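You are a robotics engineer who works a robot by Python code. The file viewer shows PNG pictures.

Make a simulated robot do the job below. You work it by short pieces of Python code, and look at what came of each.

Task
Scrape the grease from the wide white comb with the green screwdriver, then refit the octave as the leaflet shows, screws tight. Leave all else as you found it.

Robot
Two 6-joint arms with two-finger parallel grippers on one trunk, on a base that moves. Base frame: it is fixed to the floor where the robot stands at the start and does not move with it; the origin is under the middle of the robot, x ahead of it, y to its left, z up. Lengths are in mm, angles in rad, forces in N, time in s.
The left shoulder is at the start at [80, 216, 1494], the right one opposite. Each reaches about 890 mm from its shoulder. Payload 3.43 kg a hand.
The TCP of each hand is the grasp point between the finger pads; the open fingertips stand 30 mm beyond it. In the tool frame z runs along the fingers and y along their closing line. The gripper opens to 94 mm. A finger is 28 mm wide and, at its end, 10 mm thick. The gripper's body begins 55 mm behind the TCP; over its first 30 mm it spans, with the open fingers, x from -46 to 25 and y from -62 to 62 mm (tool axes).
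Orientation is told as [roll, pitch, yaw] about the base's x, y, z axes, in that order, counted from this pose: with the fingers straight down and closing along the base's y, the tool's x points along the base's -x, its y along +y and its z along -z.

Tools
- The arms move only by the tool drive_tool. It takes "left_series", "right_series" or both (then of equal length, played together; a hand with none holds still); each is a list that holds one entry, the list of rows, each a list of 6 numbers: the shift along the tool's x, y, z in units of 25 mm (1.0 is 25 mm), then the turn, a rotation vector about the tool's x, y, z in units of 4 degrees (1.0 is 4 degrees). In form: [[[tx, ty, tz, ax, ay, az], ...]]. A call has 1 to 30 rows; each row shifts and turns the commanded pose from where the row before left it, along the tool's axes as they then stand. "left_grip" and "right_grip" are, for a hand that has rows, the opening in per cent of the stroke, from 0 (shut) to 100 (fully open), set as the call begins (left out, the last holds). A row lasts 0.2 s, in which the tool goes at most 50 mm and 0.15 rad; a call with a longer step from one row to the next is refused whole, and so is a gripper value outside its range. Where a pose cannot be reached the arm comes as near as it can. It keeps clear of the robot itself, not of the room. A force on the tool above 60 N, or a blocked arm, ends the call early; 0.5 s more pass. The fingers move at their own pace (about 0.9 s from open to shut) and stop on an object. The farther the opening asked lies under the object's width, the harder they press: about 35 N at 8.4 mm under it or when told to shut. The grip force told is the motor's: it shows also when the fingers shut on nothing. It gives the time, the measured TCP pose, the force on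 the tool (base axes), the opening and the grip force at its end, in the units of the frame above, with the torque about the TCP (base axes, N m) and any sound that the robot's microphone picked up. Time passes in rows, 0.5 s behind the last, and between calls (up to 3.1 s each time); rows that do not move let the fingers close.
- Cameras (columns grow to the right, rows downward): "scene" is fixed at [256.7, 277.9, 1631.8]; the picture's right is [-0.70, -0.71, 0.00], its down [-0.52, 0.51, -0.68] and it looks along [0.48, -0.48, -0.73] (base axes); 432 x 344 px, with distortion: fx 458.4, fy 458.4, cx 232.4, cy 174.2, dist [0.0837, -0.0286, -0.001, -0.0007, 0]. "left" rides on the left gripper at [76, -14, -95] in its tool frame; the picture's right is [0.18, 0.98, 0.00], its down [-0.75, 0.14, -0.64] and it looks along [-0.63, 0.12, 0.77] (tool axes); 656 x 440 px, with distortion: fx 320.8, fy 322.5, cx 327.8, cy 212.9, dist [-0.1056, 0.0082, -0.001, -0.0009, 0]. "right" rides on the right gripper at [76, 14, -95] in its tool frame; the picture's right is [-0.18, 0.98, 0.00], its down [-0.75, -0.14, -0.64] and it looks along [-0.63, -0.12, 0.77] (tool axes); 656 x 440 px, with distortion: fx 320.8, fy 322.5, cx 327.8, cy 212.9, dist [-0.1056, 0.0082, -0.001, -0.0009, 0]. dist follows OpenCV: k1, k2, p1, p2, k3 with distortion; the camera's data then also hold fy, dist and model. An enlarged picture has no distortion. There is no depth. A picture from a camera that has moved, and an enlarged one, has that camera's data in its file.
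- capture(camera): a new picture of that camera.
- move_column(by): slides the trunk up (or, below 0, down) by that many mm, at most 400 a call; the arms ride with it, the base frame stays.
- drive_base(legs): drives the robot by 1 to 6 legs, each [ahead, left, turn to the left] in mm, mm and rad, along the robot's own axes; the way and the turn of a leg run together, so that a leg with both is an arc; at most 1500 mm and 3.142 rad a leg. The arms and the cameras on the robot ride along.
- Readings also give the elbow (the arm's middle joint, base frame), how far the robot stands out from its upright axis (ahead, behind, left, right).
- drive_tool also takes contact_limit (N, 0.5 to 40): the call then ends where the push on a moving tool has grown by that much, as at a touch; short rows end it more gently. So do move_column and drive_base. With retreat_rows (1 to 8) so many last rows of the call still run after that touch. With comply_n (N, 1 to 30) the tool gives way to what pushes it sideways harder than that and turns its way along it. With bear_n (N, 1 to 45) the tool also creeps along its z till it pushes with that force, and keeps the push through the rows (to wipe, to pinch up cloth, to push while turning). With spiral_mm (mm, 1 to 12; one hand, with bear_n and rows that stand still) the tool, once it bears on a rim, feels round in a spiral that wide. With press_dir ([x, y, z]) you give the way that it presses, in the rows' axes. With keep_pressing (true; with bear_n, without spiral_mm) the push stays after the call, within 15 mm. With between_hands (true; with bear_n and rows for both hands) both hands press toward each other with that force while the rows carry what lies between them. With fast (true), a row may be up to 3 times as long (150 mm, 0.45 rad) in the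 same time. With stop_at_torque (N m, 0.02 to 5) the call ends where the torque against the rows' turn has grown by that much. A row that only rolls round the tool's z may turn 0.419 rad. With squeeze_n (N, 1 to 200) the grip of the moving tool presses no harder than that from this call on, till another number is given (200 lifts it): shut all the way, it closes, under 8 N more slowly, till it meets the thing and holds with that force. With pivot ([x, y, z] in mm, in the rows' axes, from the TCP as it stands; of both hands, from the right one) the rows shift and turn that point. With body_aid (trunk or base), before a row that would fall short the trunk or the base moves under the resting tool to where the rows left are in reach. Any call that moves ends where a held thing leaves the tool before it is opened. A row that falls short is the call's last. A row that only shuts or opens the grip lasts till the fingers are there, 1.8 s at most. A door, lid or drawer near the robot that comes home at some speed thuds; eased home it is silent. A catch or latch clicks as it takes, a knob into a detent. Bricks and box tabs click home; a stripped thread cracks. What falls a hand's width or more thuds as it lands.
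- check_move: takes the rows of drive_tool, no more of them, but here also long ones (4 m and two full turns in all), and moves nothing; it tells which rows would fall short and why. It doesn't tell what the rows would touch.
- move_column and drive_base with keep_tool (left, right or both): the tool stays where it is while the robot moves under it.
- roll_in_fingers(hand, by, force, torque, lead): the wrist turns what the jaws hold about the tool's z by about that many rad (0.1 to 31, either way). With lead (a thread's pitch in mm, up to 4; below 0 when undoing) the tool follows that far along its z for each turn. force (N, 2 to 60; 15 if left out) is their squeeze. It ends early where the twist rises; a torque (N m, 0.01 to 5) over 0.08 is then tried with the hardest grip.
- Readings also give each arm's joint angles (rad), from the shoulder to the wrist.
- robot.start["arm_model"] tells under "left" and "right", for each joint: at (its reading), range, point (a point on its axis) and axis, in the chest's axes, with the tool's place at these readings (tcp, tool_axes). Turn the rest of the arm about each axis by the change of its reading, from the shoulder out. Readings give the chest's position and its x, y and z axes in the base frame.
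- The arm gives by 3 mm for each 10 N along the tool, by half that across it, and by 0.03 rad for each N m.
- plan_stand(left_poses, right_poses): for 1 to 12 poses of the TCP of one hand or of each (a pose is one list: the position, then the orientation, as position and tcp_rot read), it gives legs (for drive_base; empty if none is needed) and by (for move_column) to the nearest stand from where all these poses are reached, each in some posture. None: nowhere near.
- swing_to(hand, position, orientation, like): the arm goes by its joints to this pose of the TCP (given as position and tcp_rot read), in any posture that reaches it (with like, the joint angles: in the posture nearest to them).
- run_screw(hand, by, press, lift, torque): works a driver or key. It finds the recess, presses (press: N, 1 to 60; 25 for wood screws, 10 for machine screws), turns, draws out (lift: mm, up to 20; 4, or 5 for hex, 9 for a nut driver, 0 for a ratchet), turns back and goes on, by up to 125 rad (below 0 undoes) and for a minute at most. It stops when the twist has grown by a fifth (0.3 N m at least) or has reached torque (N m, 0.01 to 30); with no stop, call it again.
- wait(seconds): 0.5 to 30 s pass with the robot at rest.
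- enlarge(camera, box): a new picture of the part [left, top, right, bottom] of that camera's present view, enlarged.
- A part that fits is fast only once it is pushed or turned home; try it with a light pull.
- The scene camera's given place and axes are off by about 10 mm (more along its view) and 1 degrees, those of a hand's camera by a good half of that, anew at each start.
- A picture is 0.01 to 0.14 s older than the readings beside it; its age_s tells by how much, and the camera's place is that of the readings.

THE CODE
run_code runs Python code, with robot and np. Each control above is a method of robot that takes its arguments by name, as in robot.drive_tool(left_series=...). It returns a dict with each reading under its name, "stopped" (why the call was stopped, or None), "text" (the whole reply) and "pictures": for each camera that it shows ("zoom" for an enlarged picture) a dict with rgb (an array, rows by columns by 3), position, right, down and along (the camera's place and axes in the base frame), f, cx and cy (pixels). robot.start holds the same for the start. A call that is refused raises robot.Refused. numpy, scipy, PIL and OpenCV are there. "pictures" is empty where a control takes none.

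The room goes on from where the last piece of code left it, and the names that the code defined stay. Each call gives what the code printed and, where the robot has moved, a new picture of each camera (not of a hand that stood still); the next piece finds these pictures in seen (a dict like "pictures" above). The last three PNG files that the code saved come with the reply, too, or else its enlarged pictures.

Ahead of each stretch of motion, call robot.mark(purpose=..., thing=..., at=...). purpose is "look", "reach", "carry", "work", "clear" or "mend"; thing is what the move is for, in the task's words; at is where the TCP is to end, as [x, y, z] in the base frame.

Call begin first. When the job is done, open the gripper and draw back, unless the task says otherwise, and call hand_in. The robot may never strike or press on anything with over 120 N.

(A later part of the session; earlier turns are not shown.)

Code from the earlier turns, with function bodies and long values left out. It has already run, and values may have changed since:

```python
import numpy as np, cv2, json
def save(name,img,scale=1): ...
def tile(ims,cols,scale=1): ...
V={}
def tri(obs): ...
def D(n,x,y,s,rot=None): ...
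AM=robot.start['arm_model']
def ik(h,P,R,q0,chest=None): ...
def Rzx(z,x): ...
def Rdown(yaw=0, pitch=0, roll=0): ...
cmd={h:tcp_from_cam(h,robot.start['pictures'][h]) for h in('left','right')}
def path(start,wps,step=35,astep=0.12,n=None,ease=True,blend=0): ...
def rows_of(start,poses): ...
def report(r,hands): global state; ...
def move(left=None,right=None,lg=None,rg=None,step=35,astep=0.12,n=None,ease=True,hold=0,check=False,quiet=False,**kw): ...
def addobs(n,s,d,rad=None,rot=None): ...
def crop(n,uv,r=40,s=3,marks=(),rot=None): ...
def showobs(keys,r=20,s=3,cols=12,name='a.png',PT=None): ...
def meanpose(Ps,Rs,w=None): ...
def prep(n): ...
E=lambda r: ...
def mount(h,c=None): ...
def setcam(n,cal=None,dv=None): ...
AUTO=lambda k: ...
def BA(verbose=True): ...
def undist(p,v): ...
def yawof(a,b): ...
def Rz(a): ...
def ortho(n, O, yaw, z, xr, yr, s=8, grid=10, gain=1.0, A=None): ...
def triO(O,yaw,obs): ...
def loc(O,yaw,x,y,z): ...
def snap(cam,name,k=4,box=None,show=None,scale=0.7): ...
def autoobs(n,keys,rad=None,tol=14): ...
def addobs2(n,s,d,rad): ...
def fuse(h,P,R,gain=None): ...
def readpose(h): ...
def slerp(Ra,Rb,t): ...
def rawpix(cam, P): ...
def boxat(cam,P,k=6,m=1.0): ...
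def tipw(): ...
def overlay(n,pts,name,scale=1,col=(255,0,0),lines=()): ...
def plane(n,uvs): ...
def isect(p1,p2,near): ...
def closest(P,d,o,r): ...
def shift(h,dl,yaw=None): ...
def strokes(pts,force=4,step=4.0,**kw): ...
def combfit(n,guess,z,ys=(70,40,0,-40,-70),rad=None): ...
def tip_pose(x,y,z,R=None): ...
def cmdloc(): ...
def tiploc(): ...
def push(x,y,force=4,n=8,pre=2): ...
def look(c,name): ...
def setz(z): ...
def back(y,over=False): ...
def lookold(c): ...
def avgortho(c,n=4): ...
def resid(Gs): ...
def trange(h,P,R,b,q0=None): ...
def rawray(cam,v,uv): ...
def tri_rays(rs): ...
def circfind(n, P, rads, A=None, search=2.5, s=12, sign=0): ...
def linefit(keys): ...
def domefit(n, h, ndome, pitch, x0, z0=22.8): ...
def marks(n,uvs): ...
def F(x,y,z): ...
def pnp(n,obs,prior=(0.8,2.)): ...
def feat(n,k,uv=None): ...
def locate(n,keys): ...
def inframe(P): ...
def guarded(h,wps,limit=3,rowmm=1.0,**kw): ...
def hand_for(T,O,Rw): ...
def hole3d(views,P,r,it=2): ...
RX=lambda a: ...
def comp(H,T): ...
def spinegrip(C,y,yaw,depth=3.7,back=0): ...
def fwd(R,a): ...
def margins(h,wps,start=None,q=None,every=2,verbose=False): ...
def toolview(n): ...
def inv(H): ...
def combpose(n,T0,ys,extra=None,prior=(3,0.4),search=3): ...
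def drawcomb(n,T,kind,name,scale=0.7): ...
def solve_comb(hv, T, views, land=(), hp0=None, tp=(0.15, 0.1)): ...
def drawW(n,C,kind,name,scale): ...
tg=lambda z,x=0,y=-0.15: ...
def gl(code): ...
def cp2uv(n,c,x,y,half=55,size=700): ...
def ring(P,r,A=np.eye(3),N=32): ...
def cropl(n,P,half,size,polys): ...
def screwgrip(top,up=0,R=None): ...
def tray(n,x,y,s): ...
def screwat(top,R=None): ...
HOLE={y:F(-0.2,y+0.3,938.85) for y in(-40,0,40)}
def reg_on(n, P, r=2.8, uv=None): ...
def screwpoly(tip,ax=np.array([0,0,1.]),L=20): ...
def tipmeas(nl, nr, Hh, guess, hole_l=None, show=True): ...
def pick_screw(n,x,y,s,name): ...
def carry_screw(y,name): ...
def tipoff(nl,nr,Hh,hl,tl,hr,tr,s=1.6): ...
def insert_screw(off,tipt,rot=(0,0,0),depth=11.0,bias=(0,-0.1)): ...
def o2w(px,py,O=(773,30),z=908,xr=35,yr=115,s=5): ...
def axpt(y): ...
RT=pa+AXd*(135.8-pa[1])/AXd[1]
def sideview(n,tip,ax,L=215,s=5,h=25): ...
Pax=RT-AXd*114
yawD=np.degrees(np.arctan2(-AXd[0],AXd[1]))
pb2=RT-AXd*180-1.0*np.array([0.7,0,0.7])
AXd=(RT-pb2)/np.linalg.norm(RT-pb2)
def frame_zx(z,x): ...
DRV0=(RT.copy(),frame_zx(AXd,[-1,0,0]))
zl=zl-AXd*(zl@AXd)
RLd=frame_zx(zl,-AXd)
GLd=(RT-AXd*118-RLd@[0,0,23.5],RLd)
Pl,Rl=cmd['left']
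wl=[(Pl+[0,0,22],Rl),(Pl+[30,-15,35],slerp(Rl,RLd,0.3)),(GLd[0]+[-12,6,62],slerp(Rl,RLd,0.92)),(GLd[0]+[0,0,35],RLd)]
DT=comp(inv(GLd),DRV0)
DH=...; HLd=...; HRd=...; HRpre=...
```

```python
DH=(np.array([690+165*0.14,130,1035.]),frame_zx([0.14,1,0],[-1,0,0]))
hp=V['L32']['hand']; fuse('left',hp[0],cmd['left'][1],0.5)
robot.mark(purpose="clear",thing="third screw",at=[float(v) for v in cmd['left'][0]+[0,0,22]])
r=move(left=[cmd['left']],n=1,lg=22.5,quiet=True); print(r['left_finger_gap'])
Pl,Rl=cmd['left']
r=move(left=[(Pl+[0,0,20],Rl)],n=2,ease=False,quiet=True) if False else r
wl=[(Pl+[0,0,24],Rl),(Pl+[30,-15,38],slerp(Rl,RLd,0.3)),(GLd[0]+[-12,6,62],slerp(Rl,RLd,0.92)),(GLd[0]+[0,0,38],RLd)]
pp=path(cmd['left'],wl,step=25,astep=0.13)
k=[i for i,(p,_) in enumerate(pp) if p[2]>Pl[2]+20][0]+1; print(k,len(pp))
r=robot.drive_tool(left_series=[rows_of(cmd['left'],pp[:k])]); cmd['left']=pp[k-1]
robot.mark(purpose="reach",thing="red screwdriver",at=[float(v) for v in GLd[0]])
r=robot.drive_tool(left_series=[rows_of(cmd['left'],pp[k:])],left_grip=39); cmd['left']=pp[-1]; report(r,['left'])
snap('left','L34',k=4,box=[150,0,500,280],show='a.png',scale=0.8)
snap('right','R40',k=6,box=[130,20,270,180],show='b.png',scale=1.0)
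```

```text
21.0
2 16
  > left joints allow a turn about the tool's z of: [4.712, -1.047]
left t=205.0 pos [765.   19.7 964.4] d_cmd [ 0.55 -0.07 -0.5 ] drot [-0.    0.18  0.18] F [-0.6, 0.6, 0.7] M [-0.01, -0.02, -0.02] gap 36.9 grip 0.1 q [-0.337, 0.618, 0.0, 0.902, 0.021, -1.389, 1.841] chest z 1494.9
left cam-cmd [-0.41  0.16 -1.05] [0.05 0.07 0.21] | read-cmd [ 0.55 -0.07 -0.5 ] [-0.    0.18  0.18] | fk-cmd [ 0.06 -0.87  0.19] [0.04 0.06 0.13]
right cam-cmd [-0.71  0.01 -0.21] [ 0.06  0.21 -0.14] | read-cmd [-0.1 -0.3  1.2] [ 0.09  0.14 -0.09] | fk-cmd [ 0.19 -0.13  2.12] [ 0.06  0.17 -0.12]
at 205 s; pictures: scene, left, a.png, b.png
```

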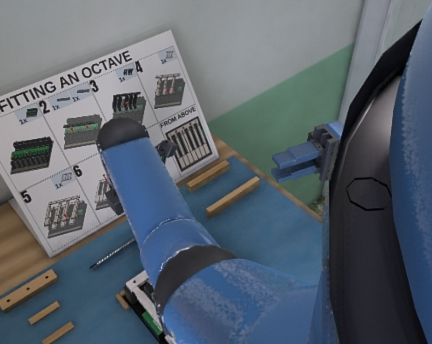

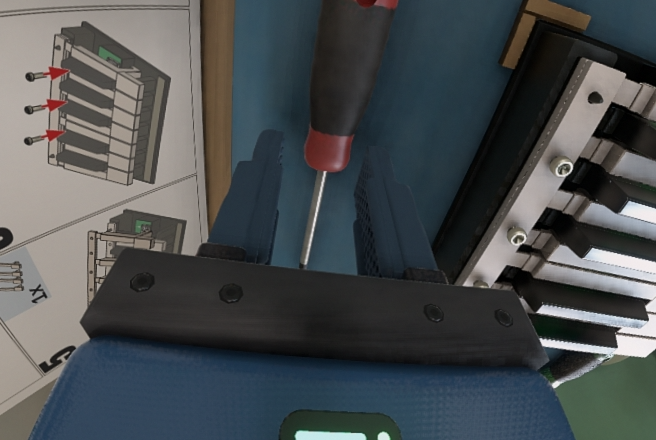

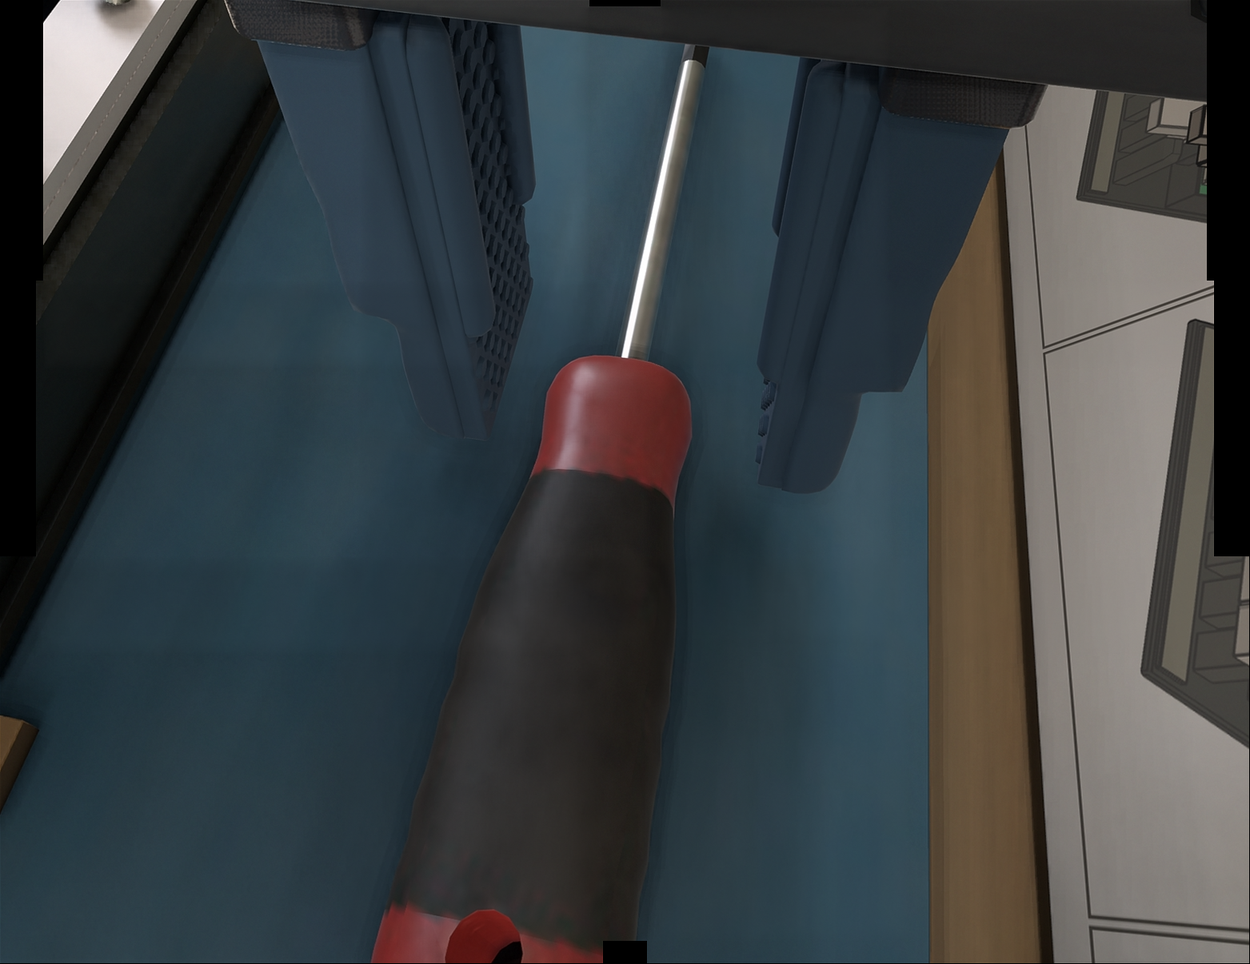

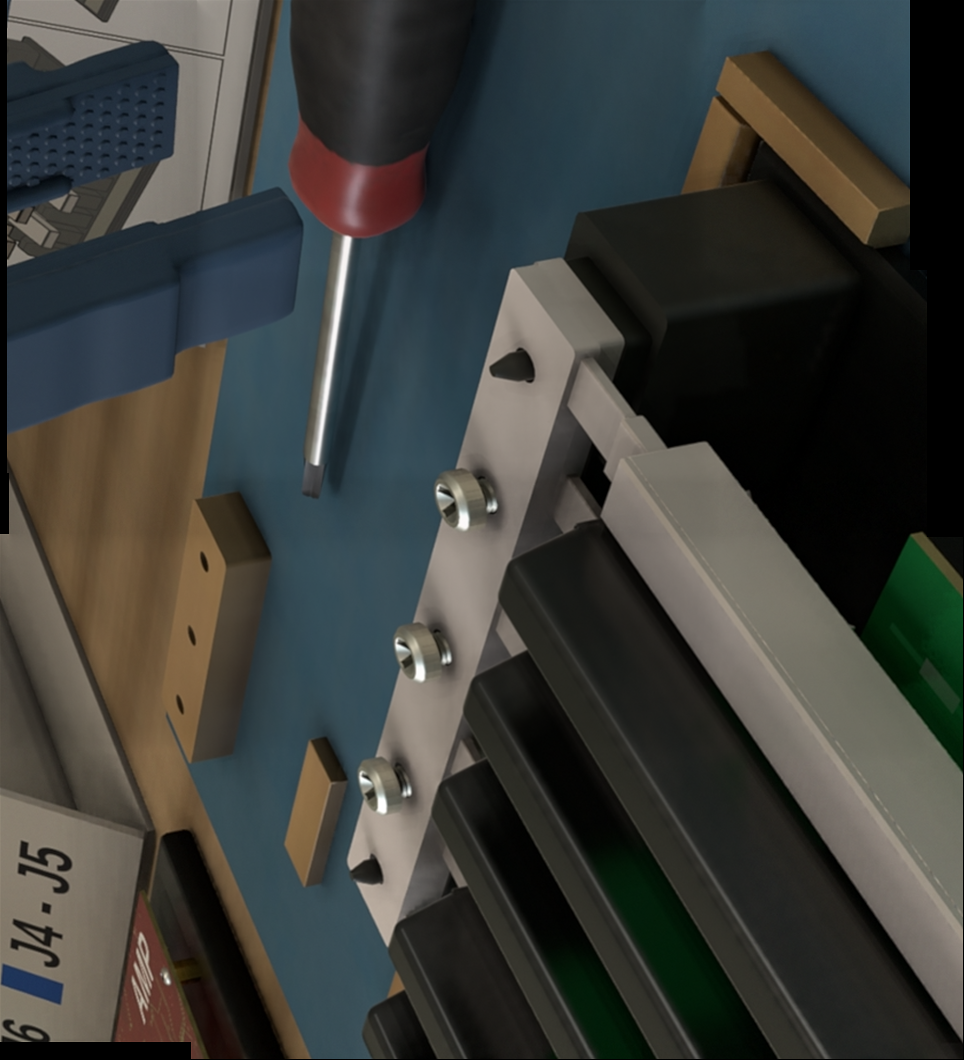

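```python
save('c.png',sideview('L34',RT,AXd))
hp=V['L34']['hand']; fuse('left',hp[0],cmd['left'][1],0.7)
r=guarded('left',[(GLd[0]+[0,0,0.3],RLd)],limit=4,rowmm=4.5)
print(r['stopped'])
snap('left','L35',k=4,box=[150,0,500,280],show='a.png',scale=0.6)
save('b.png',sideview('L35',RT,AXd))
```

```text
L34 view dir [-0.01  0.06  1.  ]
  > left joints allow a turn about the tool's z of: [4.712, -1.047]
left t=207.3 pos [764.8  18.6 927.2] d_cmd [ 0.35 -1.17  0.  ] drot [ 0.04 -0.05  0.07] F [-1.2, -0.1, 0.2] M [-0.02, 0.01, -0.01] gap 36.9 grip 0.1 q [-0.337, 0.667, 0.0, 0.695, 0.021, -1.229, 1.836] chest z 1494.8
None
left cam-cmd [ 0.23 -0.97 -1.  ] [0.09 0.03 0.07] | read-cmd [ 0.35 -1.17  0.  ] [ 0.04 -0.05  0.07] | fk-cmd [ 1.33 -1.12  1.  ] [ 0.06 -0.08  0.04]
L35 view dir [-0.02  0.06  1.  ]
at 207 s; pictures: scene, left, c.png, a.png, b.png
```

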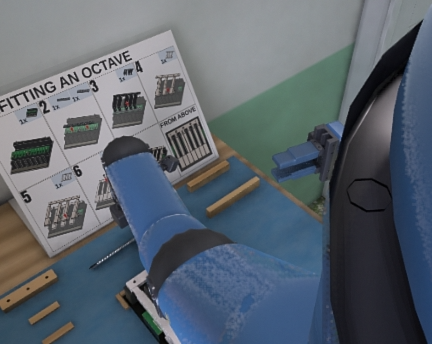

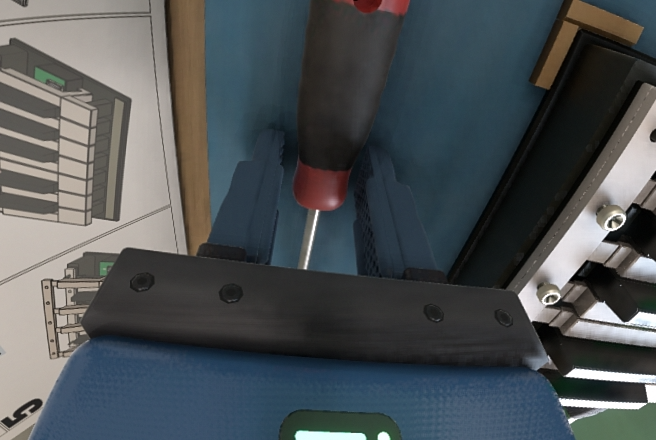

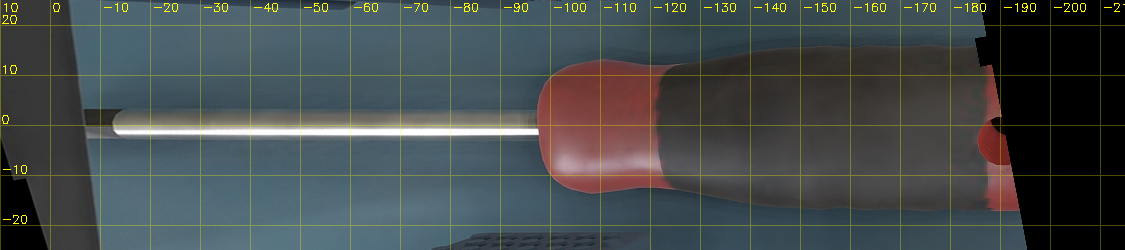

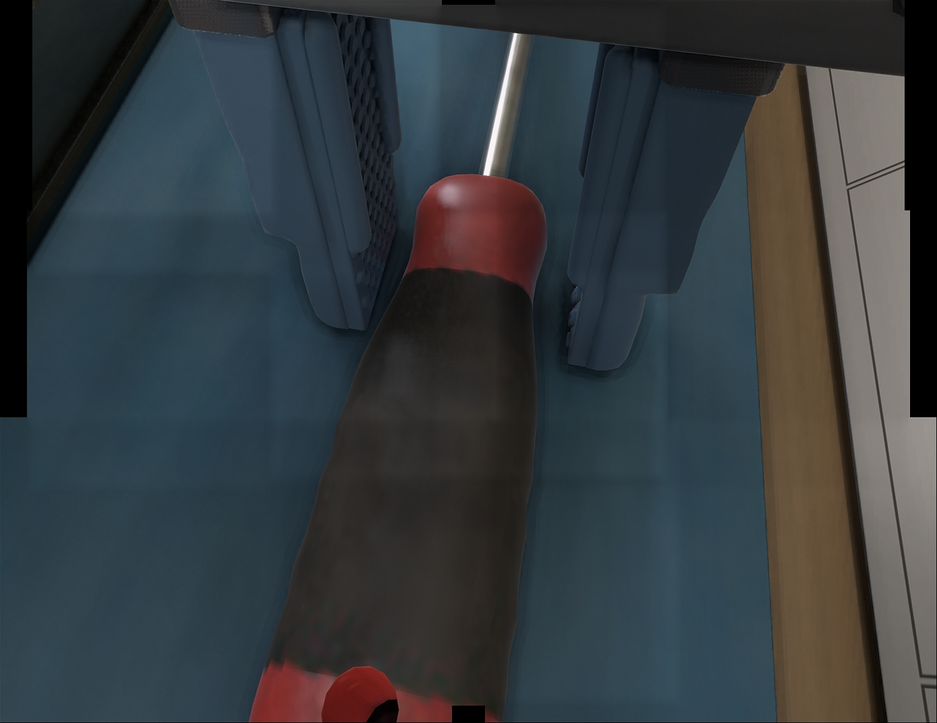

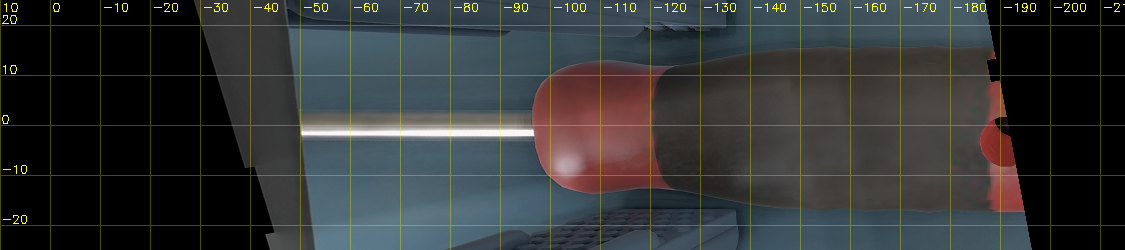

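```python
GLd_used=cmd['left']
r=move(left=[cmd['left']],n=1,lg=0,quiet=True,squeeze_n=200); print(r['left_finger_gap'],r['left_grasp_force'],r['left_wrist_force'])
DT=comp(inv(V['L35']['hand']),DRV0)
HLd=comp(DH,inv(DT)); HRd=(DH[0]-DH[1][:,2]*165,DH[1]); HRpre=(DH[0]-DH[1][:,2]*258,DH[1])
if 22<r['left_finger_gap']<30:
    robot.mark(purpose="carry",thing="red screwdriver",at=[float(v) for v in HLd[0]])
    Pl,Rl=cmd['left']
    r=move(left=[(Pl+[0,0,45],Rl),(Pl+[-25,-2,100],slerp(Rl,HLd[1],0.7)),HLd],right=[HRpre],rg=52,step=22)
    snap('left','L36',k=4,box=[150,0,500,280],show='a.png',scale=0.6)
    snap('right','R41',k=4,box=[130,0,530,280],show='b.png',scale=0.6)
    snap('scene','S22',k=6,box=[60,120,280,280],show='c.png',scale=0.7)
```

```text
26.0 34.7 [0.0, -0.4, 0.1]
  > left joints allow a turn about the tool's z of: [4.712, -1.047]
  > right joints allow a turn about the tool's z of: [3.316, -2.618]
left t=210.4 pos [ 695.3   10.4 1057.2] d_cmd [ 1.09 -2.05 -0.88] drot [ 0.35  0.09 -0.17] F [0.3, 0.7, -1.4] M [-0.01, 0.02, 0.01] gap 25.6 grip 35.0 q [-0.419, 0.438, 0.0, 1.497, -0.042, -1.826, 1.836] chest z 1494.1
right t=210.4 pos [ 677.6 -125.8 1035.4] d_cmd [ 0.27 -0.29  0.4 ] drot [ 0.13  0.44 -0.28] F [-0.3, -0.4, -0.5] M [0.04, 0.01, -0.01] gap 48.5 grip 0.2 q [0.255, 0.332, 0.0, 0.942, 1.539, -1.679, -0.291] chest z 1494.1
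left cam-cmd [ 1.1   0.17 -0.98] [ 0.46 -0.11 -0.17] | read-cmd [ 1.09 -2.05 -0.88] [ 0.35  0.09 -0.17] | fk-cmd [ 0.43 -0.53 -1.2 ] [ 0.48  0.07 -0.15]
right cam-cmd [ 0.39 -0.74 -0.58] [ 0.14  0.44 -0.34] | read-cmd [ 0.27 -0.29  0.4 ] [ 0.13  0.44 -0.28] | fk-cmd [0.04 0.4  0.78] [ 0.13  0.41 -0.18]
at 210 s; pictures: scene, right, left, a.png, b.png, c.png
```

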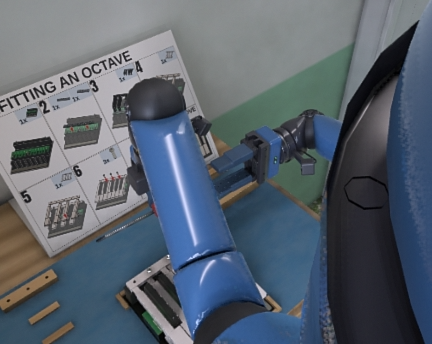

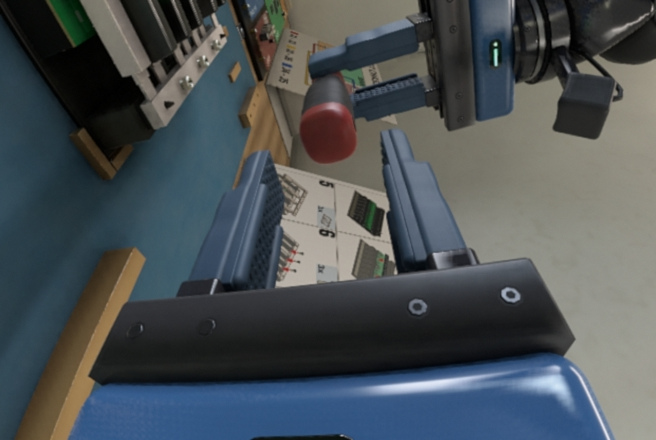

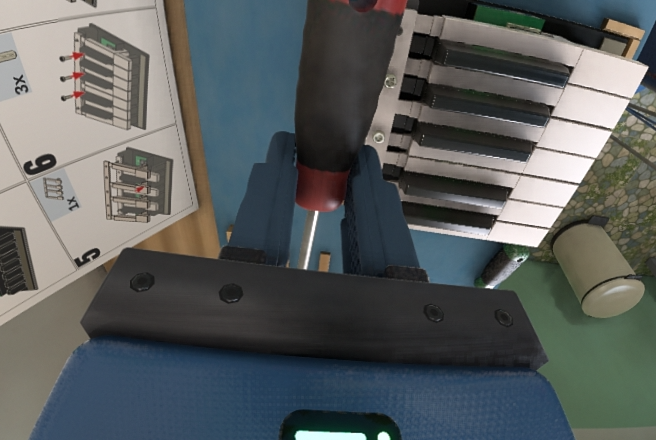

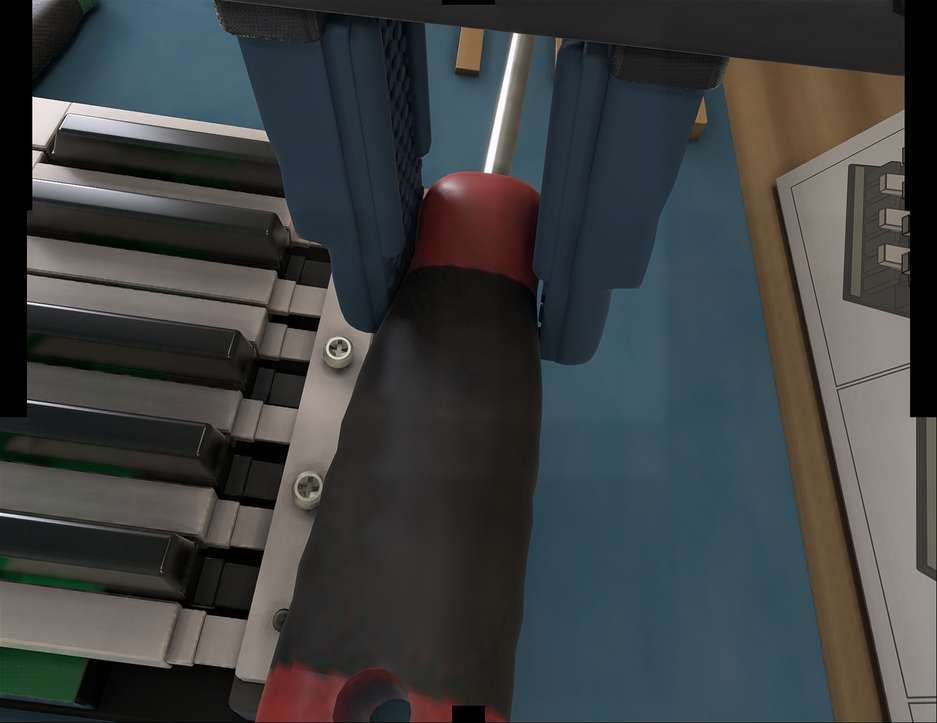

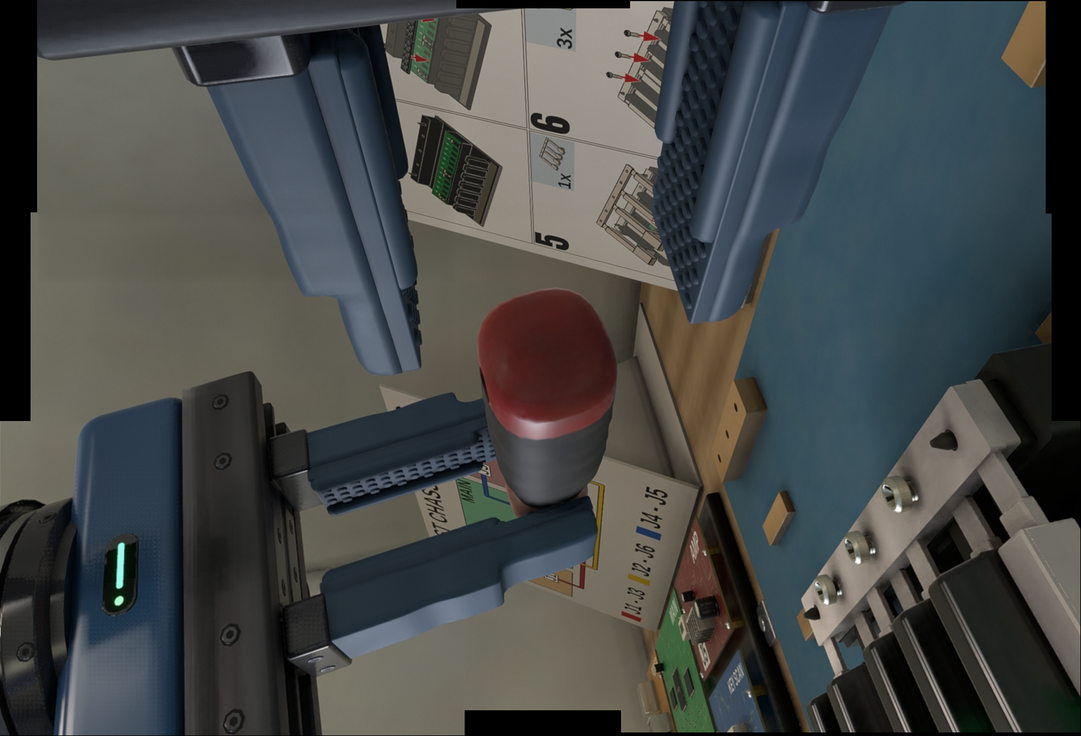

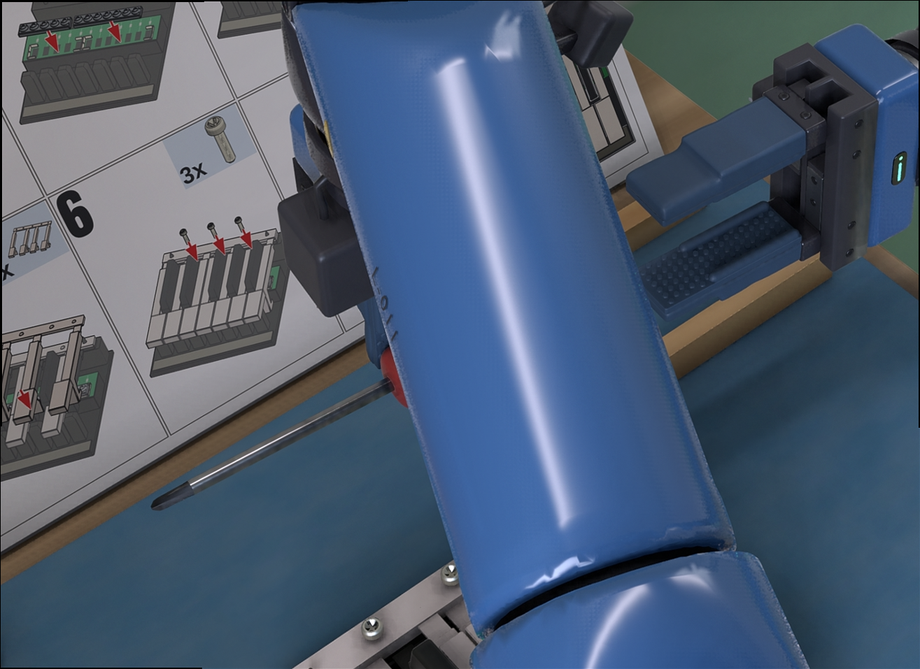

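```python
Dw=comp(V['L36']['hand'],DT); print(Dw[0],Dw[1][:,2])
ims=[sideview(n,Dw[0],Dw[1][:,2]) for n in('L36','S22','R41')]
save('a.png',np.vstack(ims))
A=np.c_[Dw[1][:,1],Dw[1][:,0],-Dw[1][:,2]]  # up = tool y (world z), left = tool x (world -x), seen from behind
im=ortho('R41',Dw[0]-Dw[1][:,2]*196,0,0,(-28,28),(-28,28),s=12,grid=5,A=A,gain=1.5); save('b.png',im); print(A)
```

```text
[ 714.54  129.17 1034.9 ] [0.14 0.99 0.01]
L36 view dir [-0.02 -0.    1.  ]
S22 view dir [-0.62  0.08  0.78]
R41 view dir [-0.97  0.14  0.22]
[[-0.   -0.99 -0.14]
 [-0.01  0.14 -0.99]
 [ 1.    0.   -0.01]]
at 210 s; pictures: a.png, b.png
```

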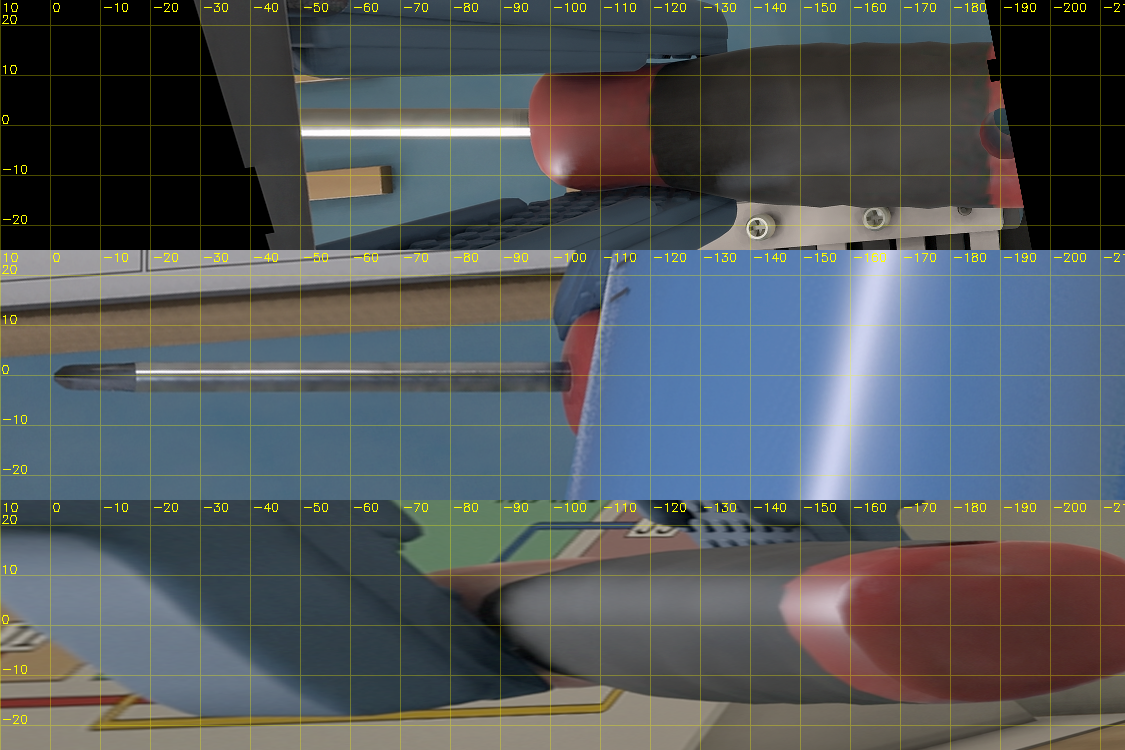

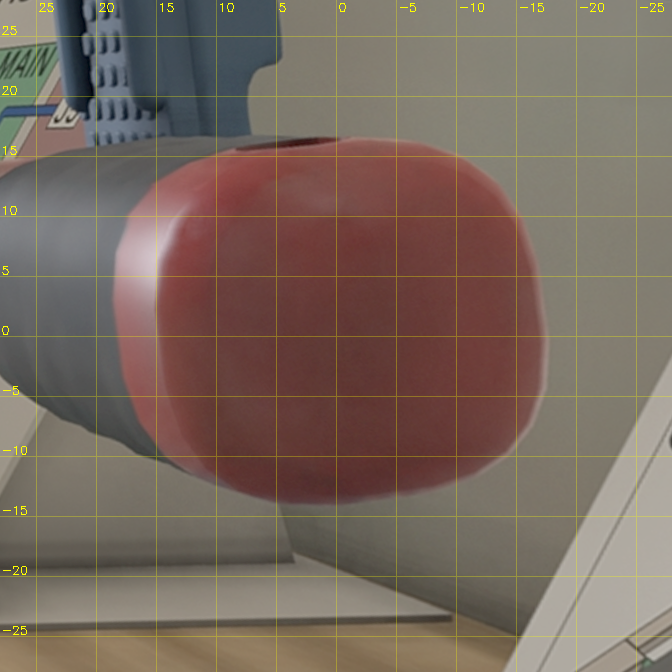

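```python
fuse('right',*V['R41']['hand'],0.8); fuse('left',*V['L36']['hand'],0.8)
ax=Dw[1][:,2]; up=np.array([-np.sin(np.radians(6)),0,np.cos(np.radians(6))]); xr_=np.cross(up,ax)
RRd=frame_zx(ax,xr_); print(np.round(RRd,3))
HRd=(Dw[0]-ax*167+[0,0,0.8],RRd); HRm=(Dw[0]-ax*238+[0,0,0.8],RRd)
margins('right',[HRm,HRd])
robot.mark(purpose="reach",thing="red screwdriver",at=[float(v) for v in HRd[0]])
r=move(right=[HRm,HRd],step=12,astep=0.05,contact_limit=6)
snap('left','L37',k=5,box=[200,0,480,280],show='a.png',scale=0.6)
snap('right','R42',k=5,box=[200,0,480,280],show='b.png',scale=0.6)
```

```text
[[-0.98 -0.1   0.14]
 [ 0.14  0.01  0.99]
 [-0.1   0.99  0.01]]
right err 0.0 min [ 0.05  0.33  0.    0.93  1.54 -1.67 -0.41] max [ 0.24  0.34  0.    0.94  1.6  -1.49 -0.34]
  > right joints allow a turn about the tool's z of: [3.316, -2.443]
right t=214.6 pos [ 690.1  -36.2 1035.3] d_cmd [-0.81 -0.05  0.77] drot [ 0.17 -0.1   0.12] F [-0.4, -0.3, -0.1] M [0.02, -0.01, -0.01] gap 48.5 grip 0.0 q [0.051, 0.333, 0.0, 0.937, 1.606, -1.487, -0.407] chest z 1494.1
left cam-cmd [ 0.41  1.21 -0.25] [ 0.12 -0.11 -0.01] | read-cmd [ 0.51 -1.   -0.03] [ 0.03  0.1  -0.03] | fk-cmd [0.32 0.05 0.3 ] [ 0.09 -0.08 -0.02]
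right cam-cmd [-2.46  0.82  1.03] [0.09 0.11 0.05] | read-cmd [-0.81 -0.05  0.77] [ 0.17 -0.1   0.12] | fk-cmd [-0.36  1.11  1.74] [ 0.08 -0.05  0.03]
at 215 s; pictures: scene, right, a.png, b.png
```

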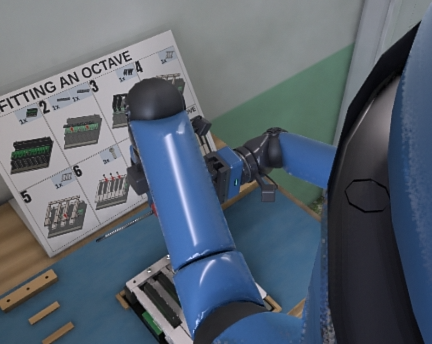

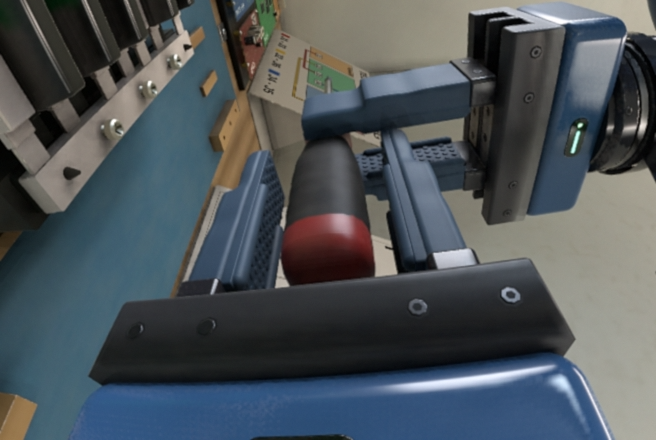

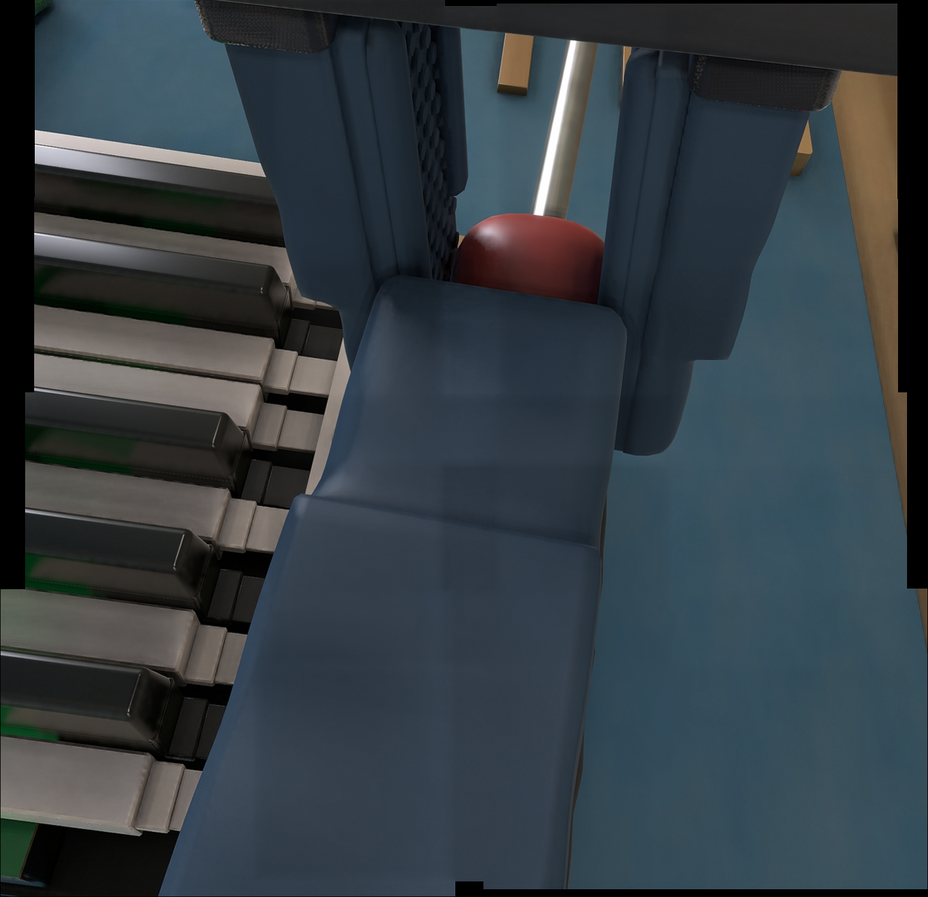

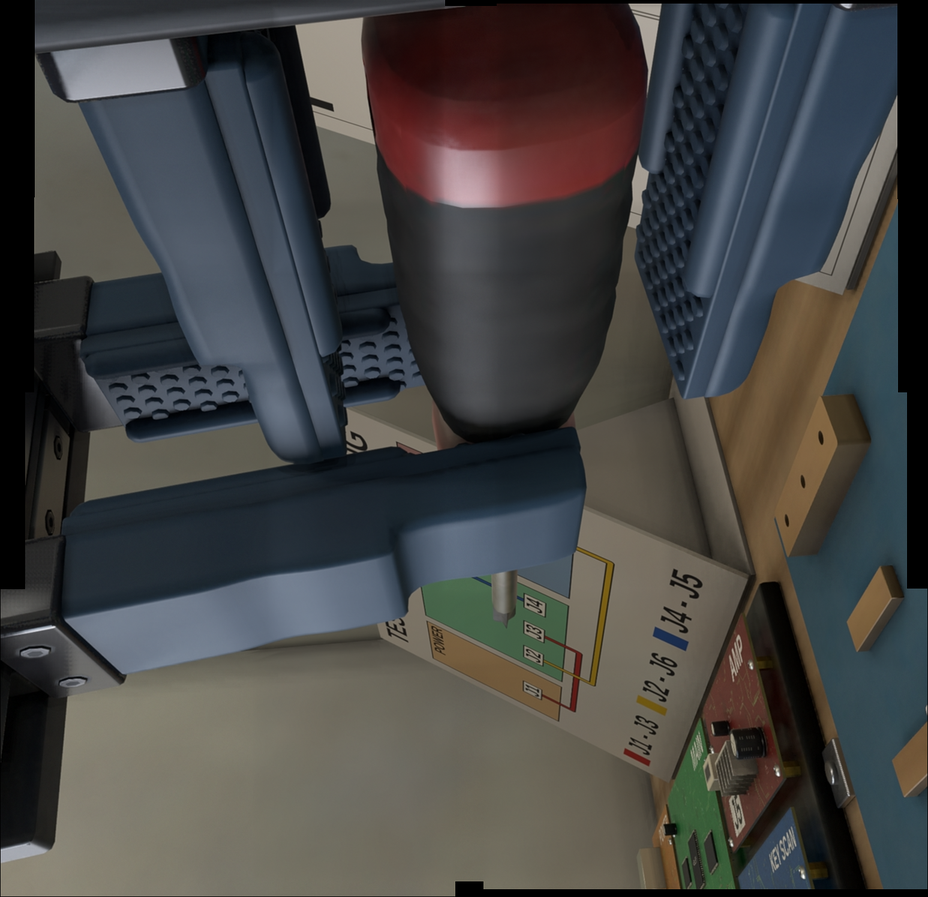

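```python
o,d=tray('R42',503,624,0.6); 
for z in(165,167,169): print(o+d*(z-o[2])/d[2])
# right finger seen from the left camera, in the driver's frame
Dw2=comp(V['L37']['hand'],DT); ax=Dw2[1][:,2]
A=np.c_[-RRd[:,0],ax,RRd[:,1]]
im1=ortho('L37',Dw2[0],0,24.25+8,(-25,25),(-200,-100),s=10,grid=5,A=A,gain=1.4)
im2=sideview('R42',*(lambda H:(H[0]+H[1]@[0,0,167],H[1][:,2]))(V['R42']['hand']))
save('a.png',im1); save('b.png',im2)
print(comp(inv(V['R42']['hand']),Dw2))
```

```text
[  0.49  -0.21 165.  ]
[ -0.11  -0.33 167.  ]
[ -0.7   -0.44 169.  ]
R42 view dir [-0.99  0.14  0.08]
(array([ -1.88,  -2.24, 167.15]), array([[ 0.99, -0.1 , -0.  ],
       [ 0.1 ,  0.99, -0.  ],
       [ 0.  ,  0.  ,  1.  ]]))
at 215 s; pictures: a.png, b.png
```

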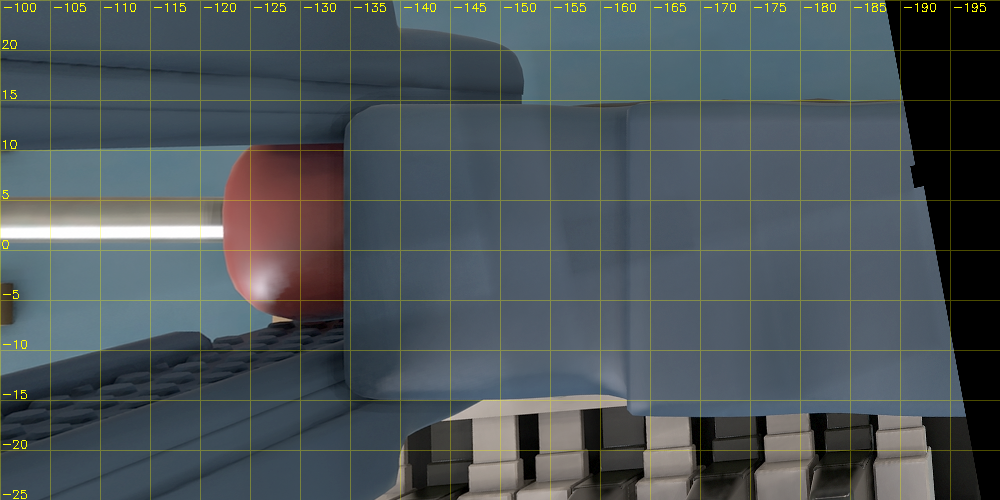

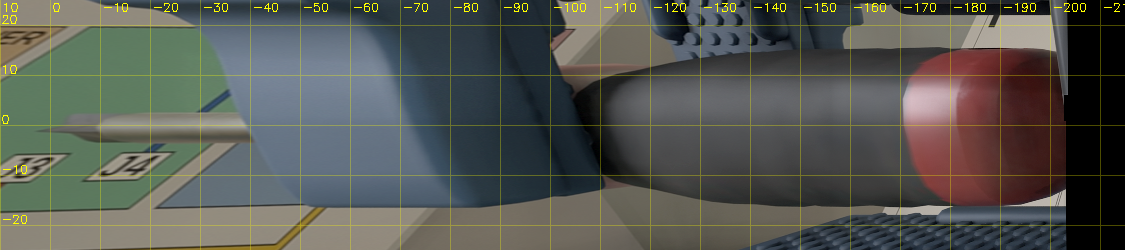

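```python
r=move(right=[cmd['right']],n=1,rg=0,quiet=True,squeeze_n=200); print(r['right_finger_gap'],r['right_grasp_force'],r['right_wrist_force'],r['left_wrist_force'],r['right_moment'])
HAND_R=cmd['right']; HAND_L=cmd['left']
snap('right','R43',k=5,box=[200,0,480,280])
if 27<r['right_finger_gap']<35 and r['right_grasp_force']>30:
    Pl,Rl=cmd['left']; LP=(np.array([700,305,1085.]),Rl)
    robot.mark(purpose="clear",thing="red screwdriver",at=[float(v) for v in LP[0]])
    r=move(left=[cmd['left']],n=1,lg=42,quiet=True); print(r['left_finger_gap'])
    wl=[(Pl-Rl[:,2]*36,Rl),(Pl+[0,60,45],Rl),LP]
    margins('left',wl)
    r=move(left=wl,step=28); report(r,['right'])
    snap('right','R44',k=6,box=[250,0,420,200],show='a.png',scale=0.8)
    snap('scene','S23',k=6,box=[80,120,290,280],show='b.png',scale=0.8)
```

```text
29.6 35.4 [-1.2, 0.6, 0.4] [1.9, 0.3, -1.8] [0.06, -0.02, 0.0]
right cam-cmd [-0.56  0.51  0.44] [-0.05 -0.15 -0.07] | read-cmd [-1.31 -0.05  1.07] [-0.03 -0.25  0.04] | fk-cmd [-0.69  0.48  0.42] [-0.06 -0.16  0.01]
39.8
left err 0.0 min [-0.42  0.37  0.    1.58 -0.04 -1.98  1.25] max [ 0.2   0.46  0.    1.73  0.03 -1.93  1.83]
  > left joints allow a turn about the tool's z of: [4.189, -1.745]
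left t=219.7 pos [ 699.2  305.  1084.3] d_cmd [-0.8  0.  -0.7] drot [0.08 0.03 0.02] F [0.3, -0.4, -1.0] M [-0.01, -0.03, 0.01] gap 39.8 grip 0.0 q [0.195, 0.382, 0.0, 1.677, 0.035, -1.948, 1.25] chest z 1494.1
  > left joints allow a turn about the tool's z of: [4.189, -1.745]
right t=219.7 pos [ 689.5  -35.9 1035.7] d_cmd [-1.41  0.25  1.17] drot [-0.19 -0.17  0.08] F [0.6, 0.6, -1.5] M [-0.05, 0.01, -0.01] gap 29.6 grip 35.2 q [0.052, 0.332, 0.0, 0.939, 1.602, -1.485, -0.408] chest z 1494.1
right cam-cmd [-1.74 -0.13 -0.2 ] [-0.25 -0.12 -0.08] | read-cmd [-1.41  0.25  1.17] [-0.19 -0.17  0.08] | fk-cmd [-0.14  0.63  1.  ] [-0.18 -0.15 -0.07]
at 220 s; pictures: scene, right, left, a.png, b.png
```

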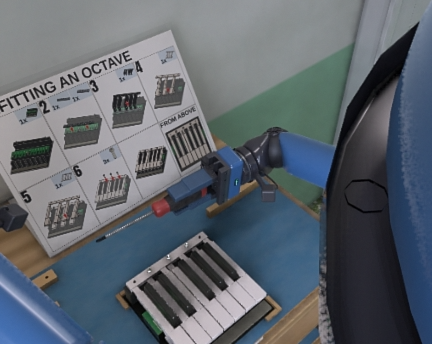

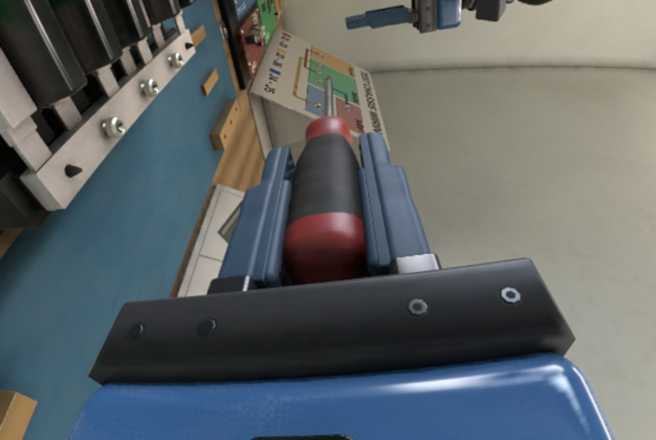

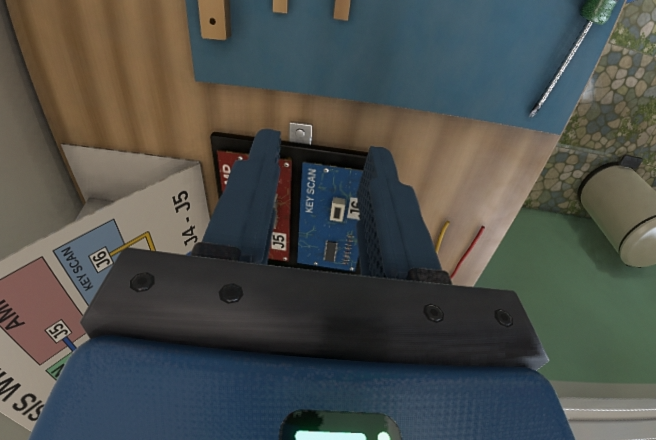

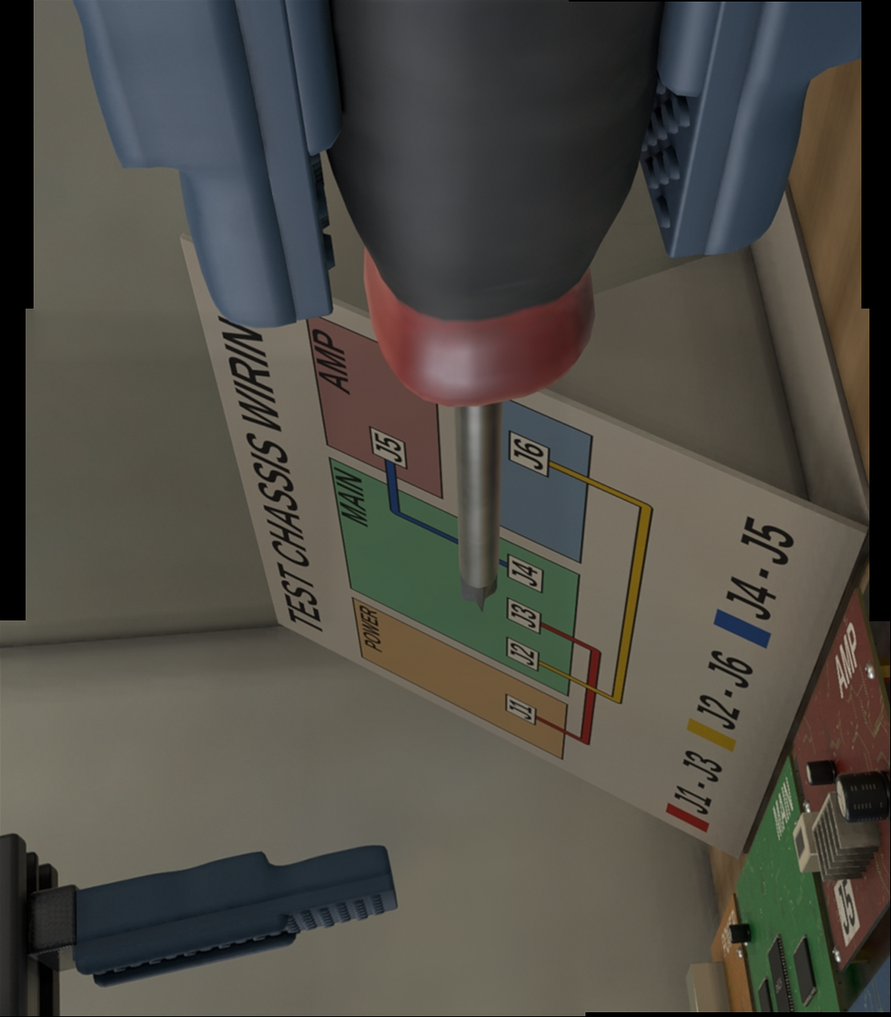

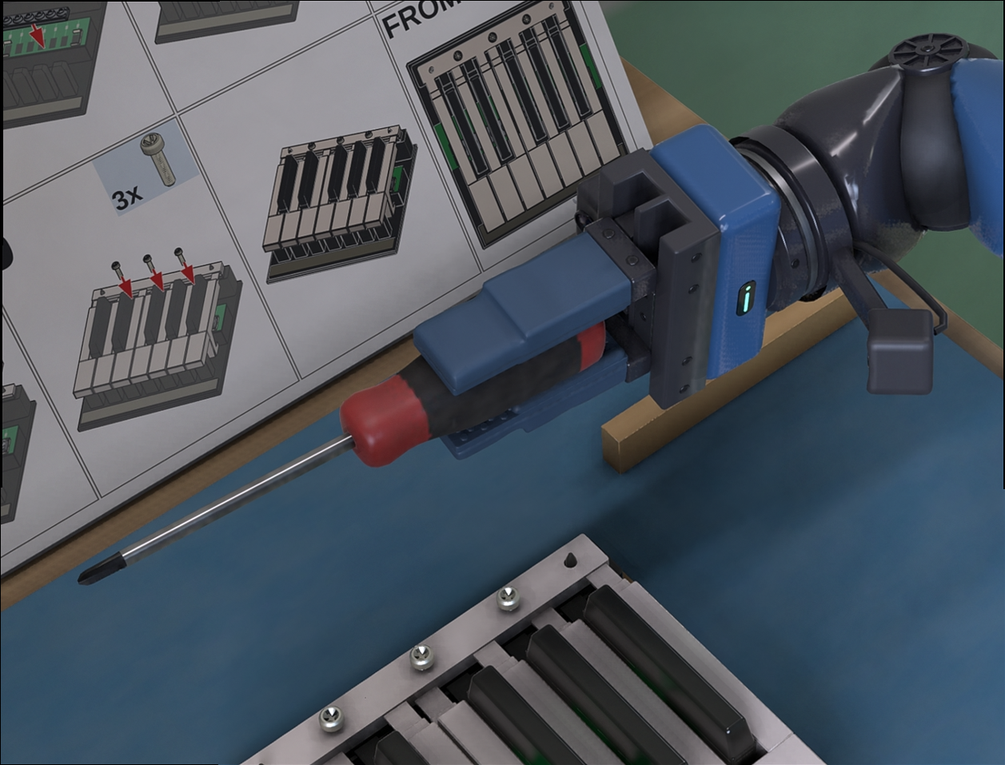

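```python
hR=meanpose([V['R44']['hand'][0],V['R43']['hand'][0]],[V['R44']['hand'][1],V['R43']['hand'][1]],[2,1]); V['R44']['hand']=hR; setcam('R44')
tp,e=tri([D('R44',481,609,0.8),D('S23',78,581,0.8)]); DTIP=comp(inv(hR),(tp,np.eye(3)))[0]; print(tp,e,DTIP)
save('a.png',np.vstack([sideview(n,hR[0]+hR[1]@[0,0,167],hR[1][:,2]) for n in('R44','S23')]))
V['R40']['hand']=V['R30']['hand']; setcam('R40')
HEAD={}
for y,us,ur in((-40,(508,594),(446,502)),(0,(421,653),(405,654)),(40,(330,715),(369,787))):
    P_,e=tri([D('S23',*us,0.8),D('R40',*ur,1.0)]); print(y,inframe(P_),e); HEAD[y]=P_
ims=[cropl(n,F(0,y,943),9,350,[ring(F(0,y+0.2,946),3.4),ring(F(0,y+0.2,942.3),4.5),ring(F(0,y+0.2,938.85),2.5)]) for n in('S23','R40') for y in(-40,0,40)]
save('b.png',tile(ims,3))
```

```text
[ 712.79  129.28 1035.75] [0.71, 0.71] [  0.41  -0.09 166.94]
R44 view dir [-0.99  0.14  0.08]
S23 view dir [-0.62  0.08  0.78]
-40 [ -0.13 -40.15 945.69] [0.15, 0.15]
0 [  0.02  -0.04 945.45] [0.05, 0.05]
40 [  0.06  40.12 945.28] [0.01, 0.01]
at 220 s; pictures: a.png, b.png
```

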